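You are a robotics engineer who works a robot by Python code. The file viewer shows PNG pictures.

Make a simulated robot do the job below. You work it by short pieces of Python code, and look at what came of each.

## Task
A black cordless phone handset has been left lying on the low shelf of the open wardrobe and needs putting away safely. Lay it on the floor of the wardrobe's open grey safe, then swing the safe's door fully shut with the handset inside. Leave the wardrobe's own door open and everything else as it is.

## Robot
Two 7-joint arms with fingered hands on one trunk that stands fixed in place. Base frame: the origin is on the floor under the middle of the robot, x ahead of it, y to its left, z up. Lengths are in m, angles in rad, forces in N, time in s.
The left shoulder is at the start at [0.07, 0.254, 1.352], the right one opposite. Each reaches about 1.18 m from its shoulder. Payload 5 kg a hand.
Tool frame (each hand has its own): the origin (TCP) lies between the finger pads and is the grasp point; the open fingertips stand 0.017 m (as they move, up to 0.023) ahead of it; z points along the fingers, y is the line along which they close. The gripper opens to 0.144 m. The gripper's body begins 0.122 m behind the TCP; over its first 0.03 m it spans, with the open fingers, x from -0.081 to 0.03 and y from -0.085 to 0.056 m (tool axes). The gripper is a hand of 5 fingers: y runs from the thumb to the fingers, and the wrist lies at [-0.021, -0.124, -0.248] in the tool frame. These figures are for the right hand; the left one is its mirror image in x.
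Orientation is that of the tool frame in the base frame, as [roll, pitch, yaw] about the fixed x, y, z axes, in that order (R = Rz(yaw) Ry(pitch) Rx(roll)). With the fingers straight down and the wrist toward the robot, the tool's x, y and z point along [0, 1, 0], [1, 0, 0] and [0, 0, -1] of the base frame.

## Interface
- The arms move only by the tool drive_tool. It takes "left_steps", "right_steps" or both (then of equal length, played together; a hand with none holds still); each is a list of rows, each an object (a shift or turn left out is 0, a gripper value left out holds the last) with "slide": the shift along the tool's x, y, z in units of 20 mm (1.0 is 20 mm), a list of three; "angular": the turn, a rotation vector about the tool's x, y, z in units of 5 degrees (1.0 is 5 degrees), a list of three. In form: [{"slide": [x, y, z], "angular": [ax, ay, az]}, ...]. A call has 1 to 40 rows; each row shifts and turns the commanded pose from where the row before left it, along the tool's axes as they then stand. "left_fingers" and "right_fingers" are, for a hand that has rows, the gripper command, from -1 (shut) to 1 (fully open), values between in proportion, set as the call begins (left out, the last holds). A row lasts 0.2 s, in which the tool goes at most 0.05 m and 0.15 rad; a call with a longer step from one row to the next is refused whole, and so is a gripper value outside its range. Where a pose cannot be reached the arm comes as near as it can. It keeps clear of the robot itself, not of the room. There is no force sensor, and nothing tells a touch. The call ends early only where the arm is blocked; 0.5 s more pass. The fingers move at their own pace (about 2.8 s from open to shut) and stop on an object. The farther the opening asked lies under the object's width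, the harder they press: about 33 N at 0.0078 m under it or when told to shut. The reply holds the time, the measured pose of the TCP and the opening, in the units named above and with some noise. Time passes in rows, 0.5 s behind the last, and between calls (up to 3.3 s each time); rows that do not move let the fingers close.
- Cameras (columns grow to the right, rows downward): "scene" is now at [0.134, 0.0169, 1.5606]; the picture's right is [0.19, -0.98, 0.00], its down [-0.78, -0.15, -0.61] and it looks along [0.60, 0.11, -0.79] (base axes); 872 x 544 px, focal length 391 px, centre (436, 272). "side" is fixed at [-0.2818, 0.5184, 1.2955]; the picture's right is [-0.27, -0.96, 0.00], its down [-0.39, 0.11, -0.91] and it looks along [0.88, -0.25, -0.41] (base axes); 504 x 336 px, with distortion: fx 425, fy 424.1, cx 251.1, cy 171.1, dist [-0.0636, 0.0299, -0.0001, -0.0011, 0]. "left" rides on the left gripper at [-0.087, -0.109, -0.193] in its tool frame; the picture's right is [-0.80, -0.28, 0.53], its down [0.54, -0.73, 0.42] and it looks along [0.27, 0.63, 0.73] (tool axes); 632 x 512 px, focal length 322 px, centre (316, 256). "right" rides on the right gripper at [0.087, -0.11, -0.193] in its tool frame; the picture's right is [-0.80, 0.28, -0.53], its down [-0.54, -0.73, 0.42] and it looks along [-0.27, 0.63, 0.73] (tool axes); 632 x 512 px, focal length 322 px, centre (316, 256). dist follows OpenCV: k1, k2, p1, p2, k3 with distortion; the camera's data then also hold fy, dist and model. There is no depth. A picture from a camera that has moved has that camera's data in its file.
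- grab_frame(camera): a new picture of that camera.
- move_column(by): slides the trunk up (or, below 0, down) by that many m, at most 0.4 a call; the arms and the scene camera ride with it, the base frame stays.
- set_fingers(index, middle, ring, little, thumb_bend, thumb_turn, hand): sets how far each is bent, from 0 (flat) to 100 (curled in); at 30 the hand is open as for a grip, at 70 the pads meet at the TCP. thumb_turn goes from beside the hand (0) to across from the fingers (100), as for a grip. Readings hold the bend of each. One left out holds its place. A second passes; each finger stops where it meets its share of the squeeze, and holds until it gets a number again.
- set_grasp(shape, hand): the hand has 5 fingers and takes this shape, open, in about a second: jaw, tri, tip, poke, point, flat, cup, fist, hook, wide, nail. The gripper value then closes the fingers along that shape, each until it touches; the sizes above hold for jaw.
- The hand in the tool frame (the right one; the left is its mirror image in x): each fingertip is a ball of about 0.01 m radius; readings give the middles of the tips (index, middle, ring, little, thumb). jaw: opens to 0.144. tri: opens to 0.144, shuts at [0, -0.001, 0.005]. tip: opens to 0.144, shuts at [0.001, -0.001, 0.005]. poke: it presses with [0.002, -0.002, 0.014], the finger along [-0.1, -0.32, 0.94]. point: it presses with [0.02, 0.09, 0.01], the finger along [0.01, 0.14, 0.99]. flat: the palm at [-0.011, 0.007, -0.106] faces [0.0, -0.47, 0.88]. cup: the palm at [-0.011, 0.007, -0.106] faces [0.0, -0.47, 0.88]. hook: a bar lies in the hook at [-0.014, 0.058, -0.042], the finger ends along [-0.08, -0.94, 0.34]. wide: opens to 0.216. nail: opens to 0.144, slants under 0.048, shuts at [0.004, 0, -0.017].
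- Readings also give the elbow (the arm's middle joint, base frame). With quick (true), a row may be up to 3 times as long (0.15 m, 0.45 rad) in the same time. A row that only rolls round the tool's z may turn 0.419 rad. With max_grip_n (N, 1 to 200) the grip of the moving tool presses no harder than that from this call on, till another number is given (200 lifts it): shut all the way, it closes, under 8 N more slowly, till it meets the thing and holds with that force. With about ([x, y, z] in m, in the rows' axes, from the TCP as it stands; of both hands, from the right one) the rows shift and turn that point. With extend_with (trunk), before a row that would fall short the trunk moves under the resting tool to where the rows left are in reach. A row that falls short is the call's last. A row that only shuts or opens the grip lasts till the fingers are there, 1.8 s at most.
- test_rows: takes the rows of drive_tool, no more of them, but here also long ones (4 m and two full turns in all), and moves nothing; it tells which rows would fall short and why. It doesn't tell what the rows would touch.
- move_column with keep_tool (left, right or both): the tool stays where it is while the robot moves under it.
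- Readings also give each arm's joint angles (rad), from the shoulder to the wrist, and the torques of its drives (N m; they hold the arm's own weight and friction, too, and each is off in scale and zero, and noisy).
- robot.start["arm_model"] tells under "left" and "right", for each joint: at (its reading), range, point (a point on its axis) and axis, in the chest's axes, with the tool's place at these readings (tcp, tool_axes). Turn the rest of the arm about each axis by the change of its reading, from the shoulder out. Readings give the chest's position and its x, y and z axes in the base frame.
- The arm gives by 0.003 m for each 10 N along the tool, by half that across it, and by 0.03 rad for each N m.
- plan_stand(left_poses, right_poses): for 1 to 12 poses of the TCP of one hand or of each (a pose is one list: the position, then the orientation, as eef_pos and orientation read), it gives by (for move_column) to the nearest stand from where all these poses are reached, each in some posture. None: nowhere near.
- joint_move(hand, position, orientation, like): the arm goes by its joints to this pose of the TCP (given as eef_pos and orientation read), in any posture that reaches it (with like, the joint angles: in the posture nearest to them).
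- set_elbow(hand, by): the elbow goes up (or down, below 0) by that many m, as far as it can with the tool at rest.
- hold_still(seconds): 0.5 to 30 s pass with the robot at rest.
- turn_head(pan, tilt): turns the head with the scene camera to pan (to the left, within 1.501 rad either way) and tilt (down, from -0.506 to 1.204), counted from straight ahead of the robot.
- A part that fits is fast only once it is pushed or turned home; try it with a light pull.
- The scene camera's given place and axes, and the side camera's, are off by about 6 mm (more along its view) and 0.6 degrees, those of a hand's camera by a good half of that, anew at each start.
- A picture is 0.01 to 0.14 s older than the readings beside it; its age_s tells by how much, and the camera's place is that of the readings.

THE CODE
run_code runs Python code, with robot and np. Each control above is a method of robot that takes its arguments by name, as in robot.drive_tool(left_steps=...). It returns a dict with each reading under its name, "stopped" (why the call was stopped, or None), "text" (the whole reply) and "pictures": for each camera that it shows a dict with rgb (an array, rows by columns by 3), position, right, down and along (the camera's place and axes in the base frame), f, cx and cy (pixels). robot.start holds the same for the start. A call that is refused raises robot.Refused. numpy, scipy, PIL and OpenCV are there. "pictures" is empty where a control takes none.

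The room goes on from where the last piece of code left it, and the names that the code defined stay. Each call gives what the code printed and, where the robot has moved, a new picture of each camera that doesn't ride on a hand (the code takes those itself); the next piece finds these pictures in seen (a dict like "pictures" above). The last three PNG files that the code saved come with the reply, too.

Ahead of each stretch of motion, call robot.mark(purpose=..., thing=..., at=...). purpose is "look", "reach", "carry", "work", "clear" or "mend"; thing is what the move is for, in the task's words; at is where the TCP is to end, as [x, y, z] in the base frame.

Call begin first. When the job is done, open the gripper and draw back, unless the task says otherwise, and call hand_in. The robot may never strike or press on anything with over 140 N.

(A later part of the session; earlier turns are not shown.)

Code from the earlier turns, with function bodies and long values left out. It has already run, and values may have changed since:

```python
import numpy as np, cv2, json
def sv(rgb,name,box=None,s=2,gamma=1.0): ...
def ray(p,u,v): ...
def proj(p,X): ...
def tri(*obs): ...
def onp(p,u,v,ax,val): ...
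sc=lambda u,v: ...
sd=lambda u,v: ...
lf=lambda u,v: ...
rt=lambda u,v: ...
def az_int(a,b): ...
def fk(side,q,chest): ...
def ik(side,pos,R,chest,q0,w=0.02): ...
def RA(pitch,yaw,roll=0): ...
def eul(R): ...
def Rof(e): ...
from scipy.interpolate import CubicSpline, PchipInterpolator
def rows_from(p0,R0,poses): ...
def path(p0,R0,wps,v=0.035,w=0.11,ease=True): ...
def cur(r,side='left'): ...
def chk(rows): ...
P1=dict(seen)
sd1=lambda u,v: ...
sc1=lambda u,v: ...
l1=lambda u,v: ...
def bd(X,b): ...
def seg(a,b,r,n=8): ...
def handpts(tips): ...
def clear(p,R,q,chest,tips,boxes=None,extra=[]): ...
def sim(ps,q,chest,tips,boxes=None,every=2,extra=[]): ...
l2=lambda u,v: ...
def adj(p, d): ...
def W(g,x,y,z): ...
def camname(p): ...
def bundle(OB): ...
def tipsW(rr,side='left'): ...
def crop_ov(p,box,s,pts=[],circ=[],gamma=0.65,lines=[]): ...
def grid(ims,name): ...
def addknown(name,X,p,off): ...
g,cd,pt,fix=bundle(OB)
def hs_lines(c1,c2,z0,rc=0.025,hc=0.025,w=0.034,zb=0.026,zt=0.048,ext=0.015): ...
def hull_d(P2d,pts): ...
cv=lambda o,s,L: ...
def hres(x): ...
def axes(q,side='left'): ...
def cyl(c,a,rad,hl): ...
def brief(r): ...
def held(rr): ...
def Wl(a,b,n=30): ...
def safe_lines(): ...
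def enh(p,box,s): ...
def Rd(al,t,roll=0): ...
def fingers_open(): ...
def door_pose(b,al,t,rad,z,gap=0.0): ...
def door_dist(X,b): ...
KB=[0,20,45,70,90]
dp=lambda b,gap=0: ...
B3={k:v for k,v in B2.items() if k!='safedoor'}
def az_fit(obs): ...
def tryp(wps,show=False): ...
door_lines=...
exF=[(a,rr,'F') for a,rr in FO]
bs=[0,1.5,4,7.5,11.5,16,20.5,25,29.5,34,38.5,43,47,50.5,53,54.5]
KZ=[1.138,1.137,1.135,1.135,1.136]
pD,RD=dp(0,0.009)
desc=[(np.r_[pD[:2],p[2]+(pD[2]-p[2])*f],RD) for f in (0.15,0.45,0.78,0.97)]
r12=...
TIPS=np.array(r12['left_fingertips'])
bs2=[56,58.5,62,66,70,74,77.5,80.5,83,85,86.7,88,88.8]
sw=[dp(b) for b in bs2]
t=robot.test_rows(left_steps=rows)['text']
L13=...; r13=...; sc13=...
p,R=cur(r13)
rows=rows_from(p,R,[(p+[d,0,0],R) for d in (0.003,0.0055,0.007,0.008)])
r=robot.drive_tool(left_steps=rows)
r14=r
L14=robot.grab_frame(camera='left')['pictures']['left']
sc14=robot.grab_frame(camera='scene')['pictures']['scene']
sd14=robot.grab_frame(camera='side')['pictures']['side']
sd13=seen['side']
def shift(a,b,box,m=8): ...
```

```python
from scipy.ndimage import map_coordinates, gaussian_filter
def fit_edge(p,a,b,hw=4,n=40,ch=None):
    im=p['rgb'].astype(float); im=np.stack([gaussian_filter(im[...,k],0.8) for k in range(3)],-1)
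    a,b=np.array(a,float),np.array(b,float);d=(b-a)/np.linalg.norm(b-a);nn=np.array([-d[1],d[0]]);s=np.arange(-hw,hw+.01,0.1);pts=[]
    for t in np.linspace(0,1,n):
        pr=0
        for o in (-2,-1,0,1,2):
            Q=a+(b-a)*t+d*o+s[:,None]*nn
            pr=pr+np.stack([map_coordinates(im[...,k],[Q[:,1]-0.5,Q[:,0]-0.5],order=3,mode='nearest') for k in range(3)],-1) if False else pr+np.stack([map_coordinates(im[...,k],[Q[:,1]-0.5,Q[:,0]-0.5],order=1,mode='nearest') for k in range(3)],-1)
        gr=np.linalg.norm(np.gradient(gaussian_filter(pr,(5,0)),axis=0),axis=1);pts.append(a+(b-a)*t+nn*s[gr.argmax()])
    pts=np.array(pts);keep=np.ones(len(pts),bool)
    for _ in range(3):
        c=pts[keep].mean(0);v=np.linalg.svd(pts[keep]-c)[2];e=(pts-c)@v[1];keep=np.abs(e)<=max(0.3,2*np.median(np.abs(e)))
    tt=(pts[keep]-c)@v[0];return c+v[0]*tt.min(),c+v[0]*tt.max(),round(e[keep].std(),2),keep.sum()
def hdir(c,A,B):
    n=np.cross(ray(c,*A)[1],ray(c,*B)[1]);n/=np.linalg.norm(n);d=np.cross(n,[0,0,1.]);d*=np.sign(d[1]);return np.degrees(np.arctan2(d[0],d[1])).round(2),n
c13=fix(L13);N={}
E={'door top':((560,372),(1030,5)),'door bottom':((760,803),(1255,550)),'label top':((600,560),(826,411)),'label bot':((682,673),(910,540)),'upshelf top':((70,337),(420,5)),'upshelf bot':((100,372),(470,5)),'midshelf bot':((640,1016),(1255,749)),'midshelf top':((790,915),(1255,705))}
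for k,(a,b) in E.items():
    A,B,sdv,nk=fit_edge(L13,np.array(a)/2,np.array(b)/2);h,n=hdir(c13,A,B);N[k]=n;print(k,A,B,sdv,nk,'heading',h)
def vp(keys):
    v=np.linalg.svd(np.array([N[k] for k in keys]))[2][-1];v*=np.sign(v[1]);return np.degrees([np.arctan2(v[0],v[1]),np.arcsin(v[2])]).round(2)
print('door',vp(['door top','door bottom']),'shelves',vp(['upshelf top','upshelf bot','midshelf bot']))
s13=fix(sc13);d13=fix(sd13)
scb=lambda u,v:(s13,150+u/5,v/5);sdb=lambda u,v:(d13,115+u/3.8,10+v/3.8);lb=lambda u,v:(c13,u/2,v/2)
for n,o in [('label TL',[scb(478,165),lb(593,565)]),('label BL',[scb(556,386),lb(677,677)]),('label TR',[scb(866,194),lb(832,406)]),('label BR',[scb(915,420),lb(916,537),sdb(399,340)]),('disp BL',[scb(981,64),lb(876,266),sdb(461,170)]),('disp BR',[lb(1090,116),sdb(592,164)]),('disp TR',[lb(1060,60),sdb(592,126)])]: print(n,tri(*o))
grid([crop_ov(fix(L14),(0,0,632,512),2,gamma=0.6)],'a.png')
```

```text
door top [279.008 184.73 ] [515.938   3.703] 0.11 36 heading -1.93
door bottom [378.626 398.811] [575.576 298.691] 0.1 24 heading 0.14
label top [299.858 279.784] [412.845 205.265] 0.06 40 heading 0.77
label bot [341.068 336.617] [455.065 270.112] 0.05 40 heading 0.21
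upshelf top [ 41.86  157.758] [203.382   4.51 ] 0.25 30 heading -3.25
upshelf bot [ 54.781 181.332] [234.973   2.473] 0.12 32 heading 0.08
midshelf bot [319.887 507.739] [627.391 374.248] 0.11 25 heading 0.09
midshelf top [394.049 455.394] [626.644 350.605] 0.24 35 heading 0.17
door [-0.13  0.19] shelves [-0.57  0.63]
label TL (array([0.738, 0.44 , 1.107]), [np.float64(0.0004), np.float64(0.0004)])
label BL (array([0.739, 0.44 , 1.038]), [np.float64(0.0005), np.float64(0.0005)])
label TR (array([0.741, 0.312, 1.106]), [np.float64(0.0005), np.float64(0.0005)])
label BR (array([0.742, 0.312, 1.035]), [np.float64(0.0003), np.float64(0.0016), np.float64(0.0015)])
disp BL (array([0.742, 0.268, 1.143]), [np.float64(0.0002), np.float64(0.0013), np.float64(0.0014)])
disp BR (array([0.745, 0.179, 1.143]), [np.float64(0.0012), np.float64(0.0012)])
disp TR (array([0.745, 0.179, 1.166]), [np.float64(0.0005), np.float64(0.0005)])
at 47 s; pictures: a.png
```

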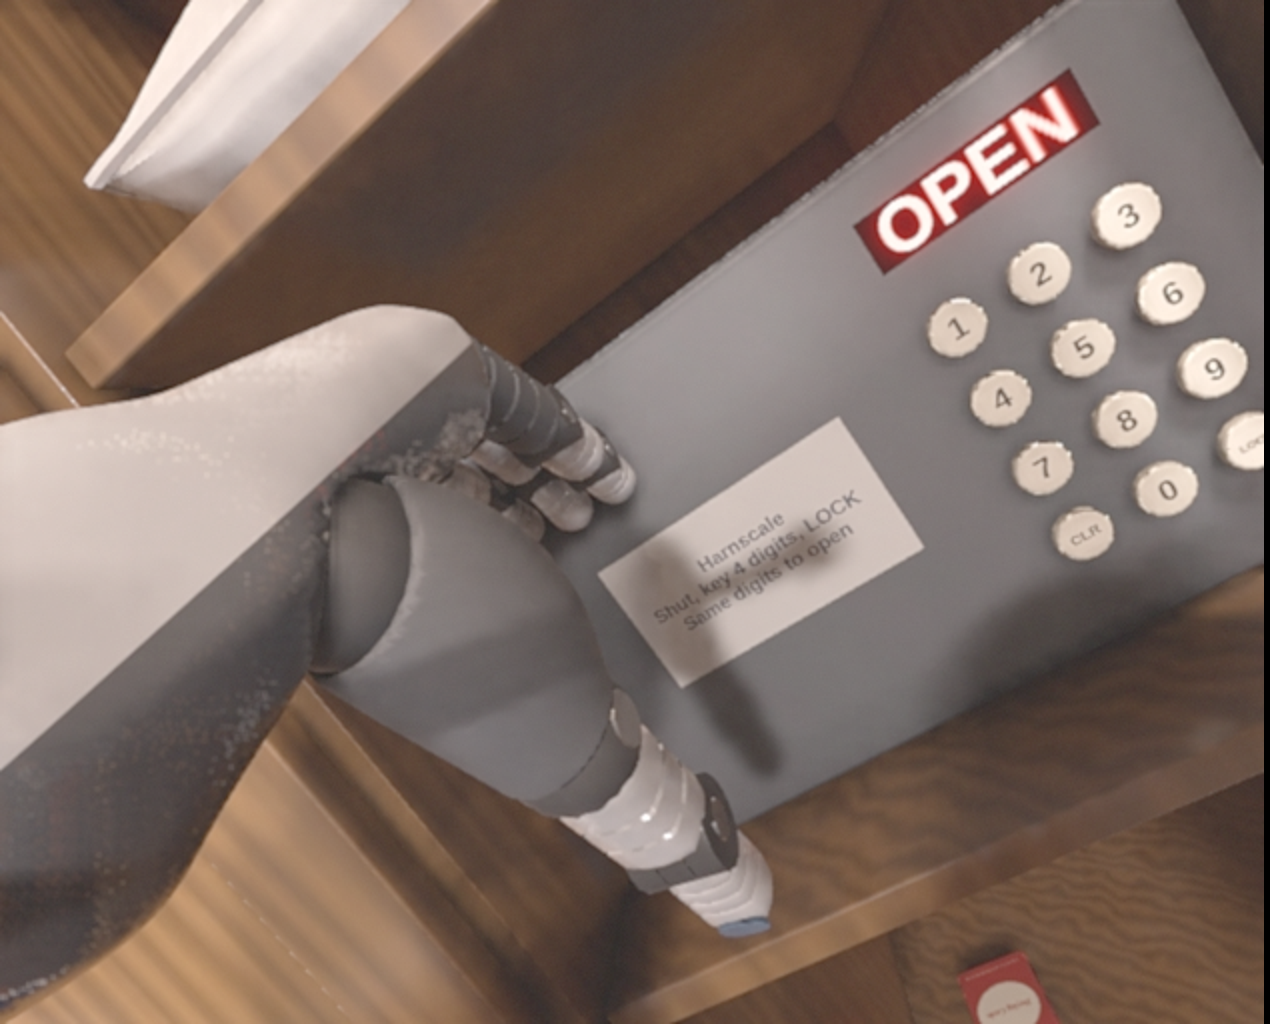

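```python
pc,Rc=cur(r13);pc=pc+[0.008,0,0]
ps=[(pc+[-0.006,0,0],Rc),(pc+[-0.016,0,0],Rc)]
ps+=path(ps[-1][0],Rc,[(np.array([0.58,0.445,1.085]),Rd(0,32)),(np.array([0.50,0.51,1.08]),Rd(0,18))],v=0.03)[1:]
sim(ps,np.array(r14['left_joint angles']),np.array(r14['chest position']),TIPS,{k:v for k,v in B3.items() if k!='wdoor2'},every=1,extra=exF)
rows=rows_from(pc,Rc,ps);print(chk(rows));t=robot.test_rows(left_steps=rows)['text'];print(t)
if 'every row is in reach' in t:
    robot.mark(purpose='clear',thing="safe's door",at=[0.50,0.51,1.08])
    r=robot.drive_tool(left_steps=rows,left_fingers=1);brief(r);r15=r
    L15=robot.grab_frame(camera='left')['pictures']['left'];sc15=robot.grab_frame(camera='scene')['pictures']['scene'];sd15=robot.grab_frame(camera='side')['pictures']['side']
    grid([crop_ov(fix(L15),(0,0,632,512),2,gamma=0.6)],'a.png')
    grid([crop_ov(fix(sc15),(180,0,400,180),5,gamma=0.6)],'b.png')
    grid([crop_ov(fix(sd15),(110,10,310,165),6,gamma=0.6)],'c.png')
    for n,bx in (('label',(243,30,285,82)),('knob',(219,46,242,72)),('keys',(345,30,372,112)),('card(ref)',(330,195,368,228))): print(n,shift(sc13,sc15,bx),shift(sc14,sc15,bx))
```

```text
0 [0.67  0.419 1.086] [ 0.23  0.86  0.26  2.39  0.64 -1.21  0.48] 0.0 elb [0.17 0.61 0.87] [(0.03, 'leftwall', 'palm'), (0.033, 'safetop', 'F'), (0.046, 'safeL', 'finger')]
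1 [0.66  0.419 1.086] [ 0.21  0.86  0.29  2.41  0.65 -1.22  0.48] 0.0 elb [0.16 0.61 0.87] [(0.03, 'leftwall', 'palm'), (0.042, 'safetop', 'F'), (0.052, 'safeL', 'finger')]
2 [0.631 0.425 1.086] [ 0.18  0.89  0.36  2.45  0.72 -1.3   0.49] 0.0 elb [0.15 0.62 0.88] [(0.034, 'leftwall', 'palm'), (0.066, 'safetop', 'F'), (0.068, 'safeL', 'finger')]
3 [0.607 0.434 1.085] [ 0.15  0.91  0.44  2.47  0.8  -1.37  0.49] 0.0 elb [0.14 0.63 0.89] [(0.03, 'leftwall', 'finger'), (0.082, 'upshelf', 'palm'), (0.085, 'safeL', 'finger')]
4 [0.583 0.444 1.085] [ 0.13  0.93  0.51  2.49  0.87 -1.43  0.48] 0.0 elb [0.13 0.64 0.89] [(0.022, 'leftwall', 'finger'), (0.092, 'upshelf', 'F'), (0.102, 'safeL', 'finger')]
5 [0.561 0.455 1.084] [ 0.11  0.94  0.58  2.49  0.96 -1.5   0.46] 0.0 elb [0.13 0.64 0.9 ] [(0.024, 'leftwall', 'finger'), (0.104, 'upshelf', 'F'), (0.12, 'safeL', 'finger')]
6 [0.54  0.47  1.083] [ 0.09  0.95  0.66  2.48  1.04 -1.57  0.44] 0.0 elb [0.12 0.65 0.9 ] [(0.031, 'leftwall', 'finger'), (0.116, 'upshelf', 'F'), (0.138, 'safeL', 'finger')]
7 [0.52  0.488 1.082] [ 0.08  0.96  0.73  2.45  1.12 -1.64  0.4 ] 0.0 elb [0.11 0.65 0.91] [(0.039, 'leftwall', 'finger'), (0.129, 'upshelf', 'F'), (0.155, 'safeL', 'finger')]
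8 [0.506 0.503 1.081] [ 0.07  0.97  0.77  2.43  1.17 -1.69  0.38] 0.0 elb [0.11 0.65 0.91] [(0.051, 'leftwall', 'finger'), (0.139, 'upshelf', 'palm'), (0.166, 'midshelf', 'finger')]
9 [0.5  0.51 1.08] [ 0.06  0.97  0.79  2.42  1.19 -1.71  0.36] 0.0 elb [0.11 0.65 0.91] [(0.057, 'leftwall', 'finger'), (0.143, 'upshelf', 'palm'), (0.167, 'midshelf', 'finger')]
(10, np.float64(0.0296), np.float64(0.062))
every row is in reach
left fingertips at the last pose, as now bent (base frame): [[0.575, 0.502, 1.1], [0.577, 0.525, 1.101], [0.578, 0.549, 1.107], [0.567, 0.571, 1.132], [0.422, 0.51, 1.054]]
None pos [0.499 0.511 1.081] ori [2.821, 0.003, 1.575] w 0.135 bend [31.0, 30.0, 30.0, 30.0, 34.0, 97.0]
q [0.037, 0.967, 0.827, 2.435, 1.199, -1.712, 0.37] tq [13.43, 28.8, 11.1, 0.66, -1.16, 2.52, 0.18] elb [0.1023, 0.6547, 0.913] chest [0.0042, 0.001, 1.1565] R [0.7072, -0.253, 1.2201]
tips [[0.5779, 0.503, 1.103], [0.5787, 0.5279, 1.1021], [0.5783, 0.551, 1.1068], [0.5667, 0.5723, 1.1312], [0.4216, 0.5107, 1.0527]]
label (array([0.375, 0.   ]), 0.7) (array([-0.25 , -0.125]), 0.71)
knob (array([0.375, 0.   ]), 0.85) (array([-0.5  , -0.375]), 0.71)
keys (array([0.375, 0.   ]), 0.93) (array([ 0.   , -0.125]), 0.96)
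card(ref) (array([0.125, 0.   ]), 0.99) (array([-0.125, -0.125]), 0.99)
at 50 s; pictures: scene, side, a.png, b.png, c.png
```

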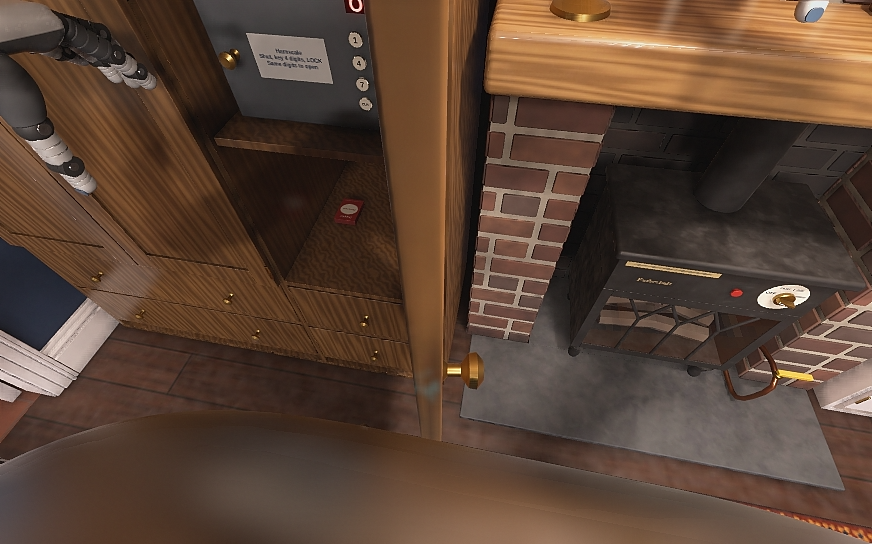

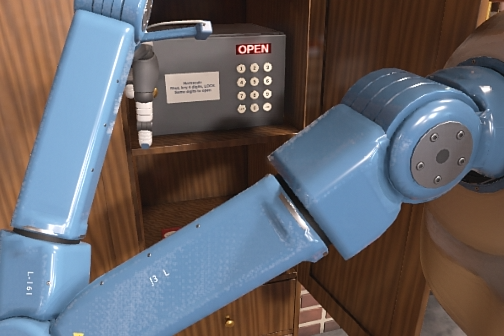

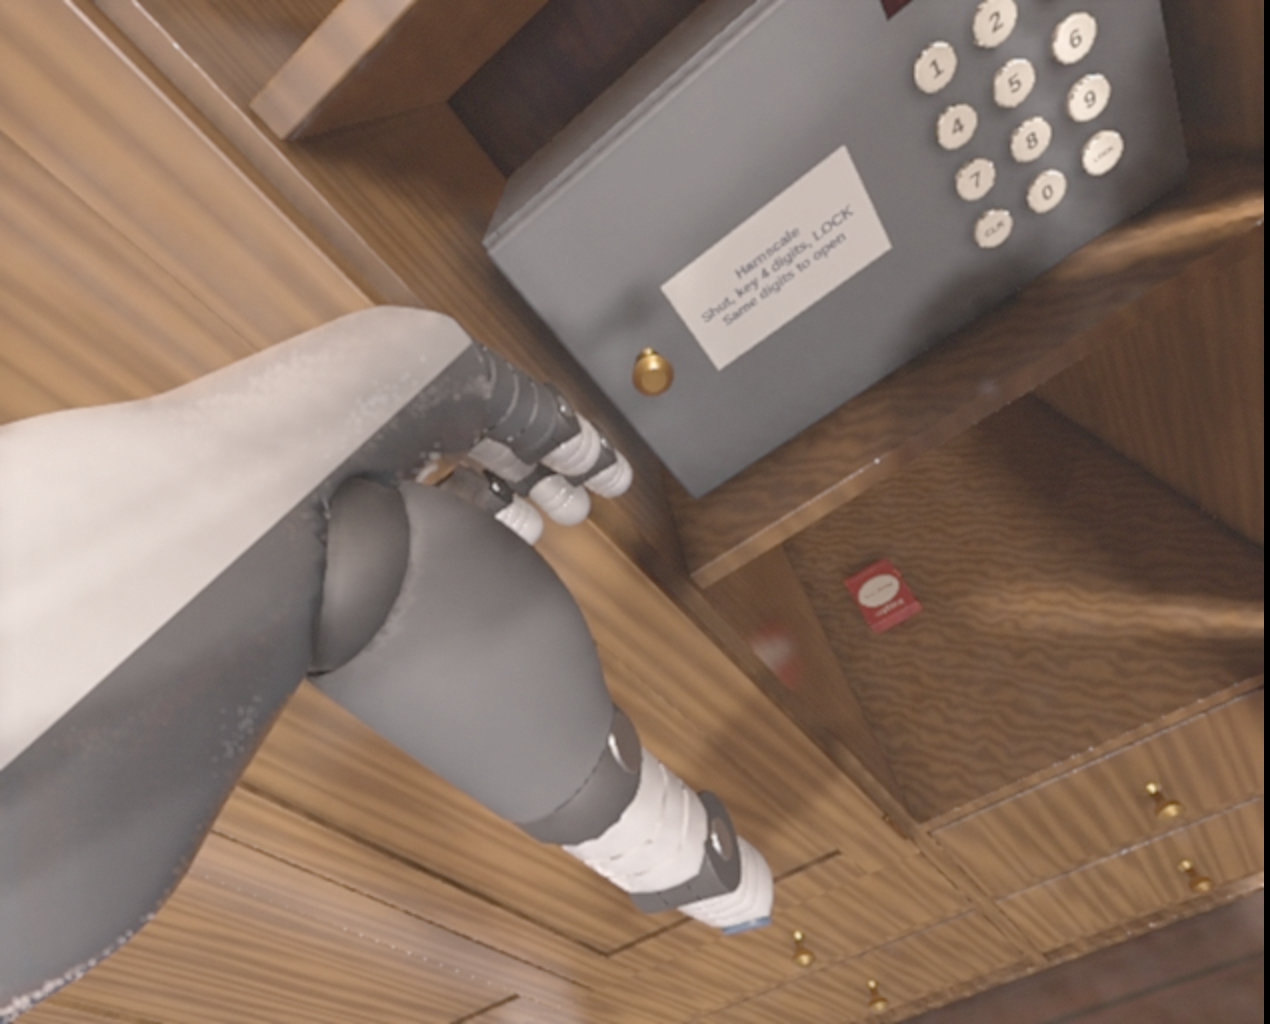

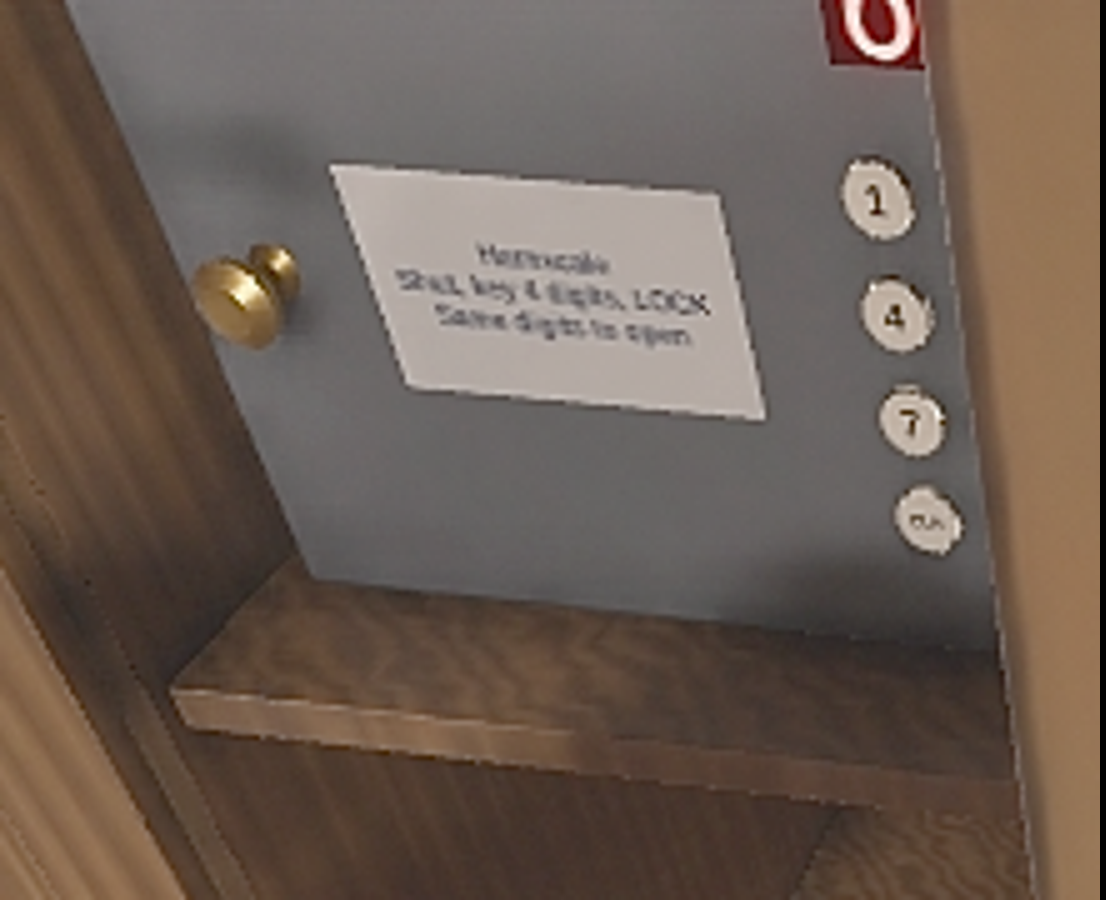

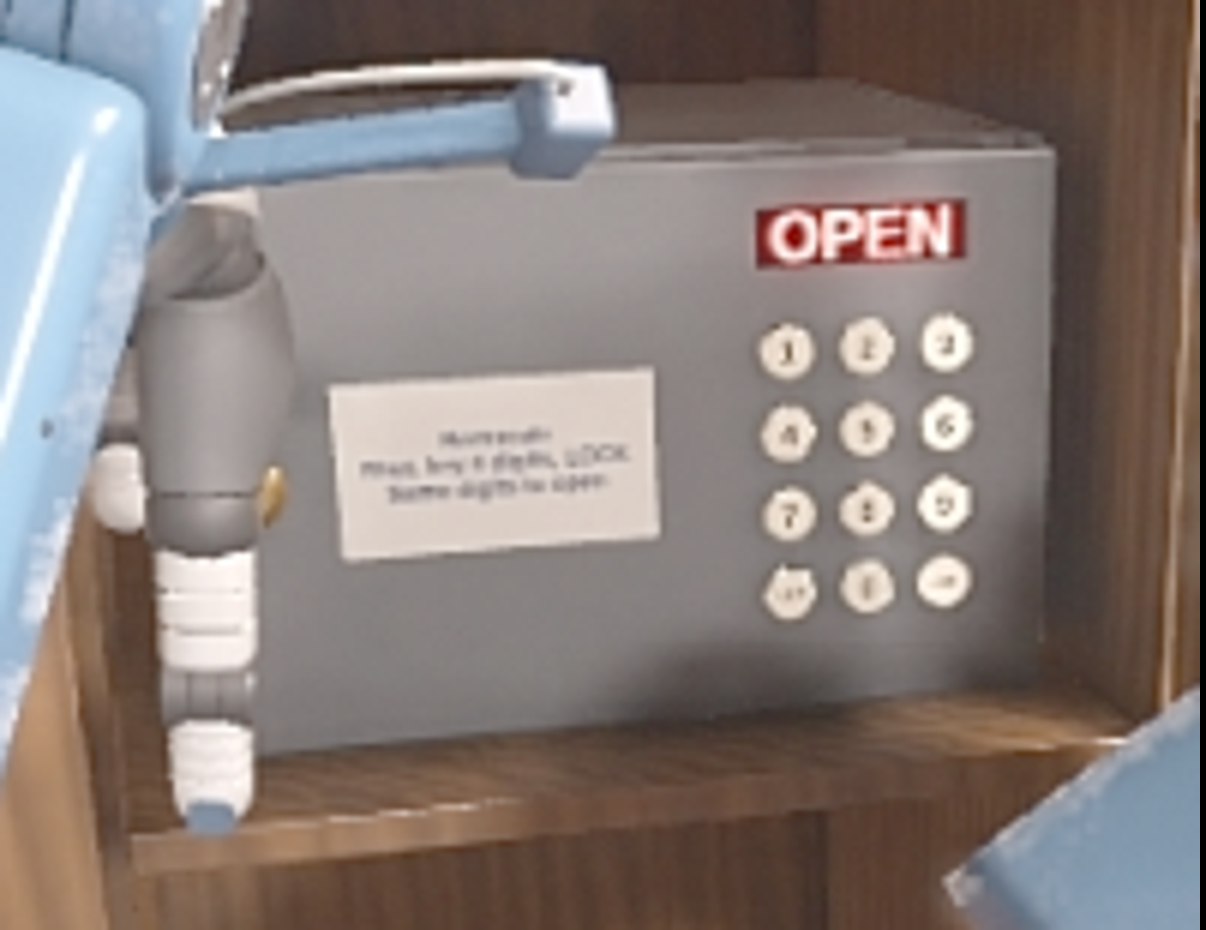

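```python
c15=fix(L15);s15=fix(sc15)
for k,(a,b) in {'door bottom':((705,494),(1100,233)),'shelf bottom':((715,583),(1240,232)),'shelf top':((700,569),(900,446))}.items():
    A,B,sdv,nk=fit_edge(L15,np.array(a)/2,np.array(b)/2,hw=3);print('hand',k,sdv,nk,hdir(c15,A,B)[0])
for k,(a,b) in {'door bottom':((325,579),(800,629)),'shelf bottom':((200,732),(800,799)),'shelf top':((190,692),(560,733))}.items():
    A,B,sdv,nk=fit_edge(sc15,np.array(a)/5+[180,0],np.array(b)/5+[180,0],hw=2.5);print('scene',k,sdv,nk,hdir(s15,A,B)[0])
print('wardrobe knob',shift(P1['scene'],sc15,(450,350,488,392)),'candle',shift(P1['scene'],sc15,(545,9,615,28)))
print('card',onp(s15,349,209,2,0.533),pt['card'])
grid([crop_ov(c15,(220,0,400,150),6,gamma=0.6)],'a.png')
```

```text
hand door bottom 0.11 29 -0.18
hand shelf bottom 1.33 39 -4.54
hand shelf top 0.08 38 -0.07
scene door bottom 0.11 40 -0.06
scene shelf bottom 0.11 40 0.1
scene shelf top 0.11 38 -0.35
wardrobe knob (array([-0.5 , -0.25]), 0.98) candle (array([-0.25 , -0.125]), 0.99)
card [0.951 0.449 0.533] [0.949 0.448 0.533]
at 50 s; pictures: a.png
```

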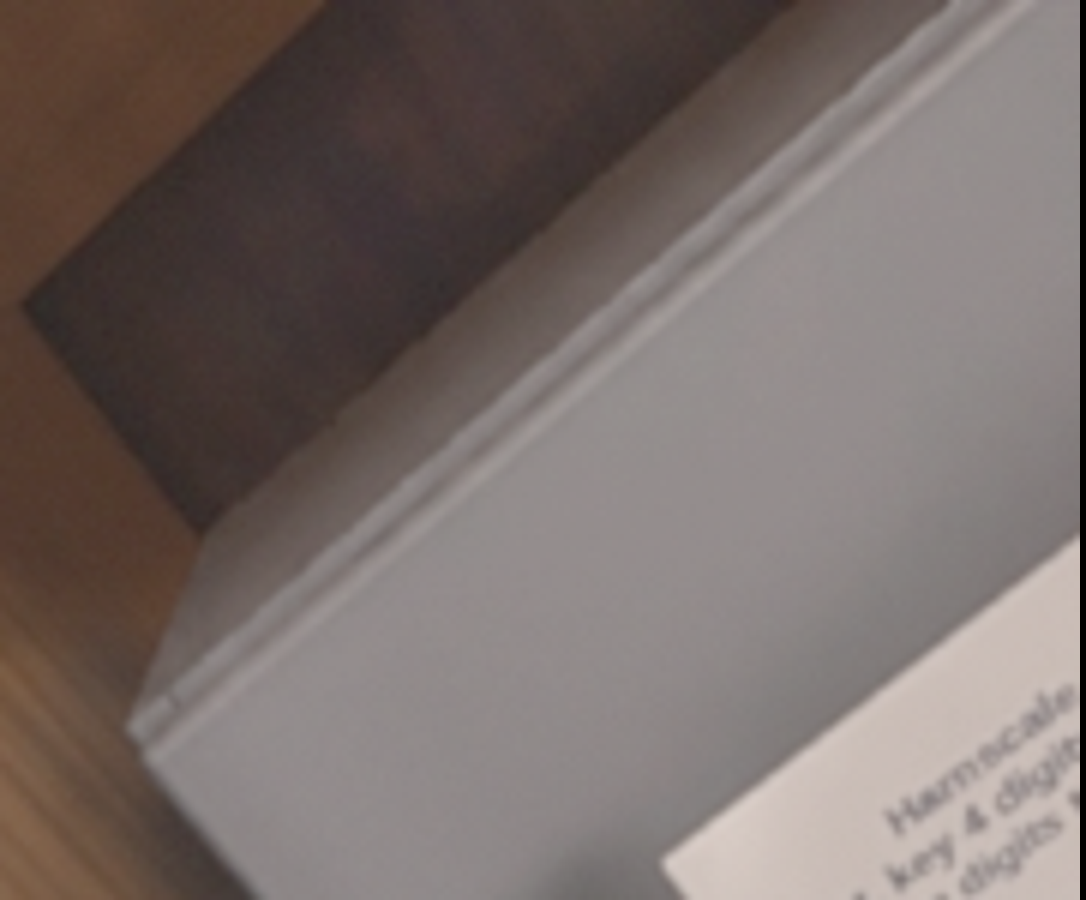

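Request:
hand_in()

```text
Handed in.
```

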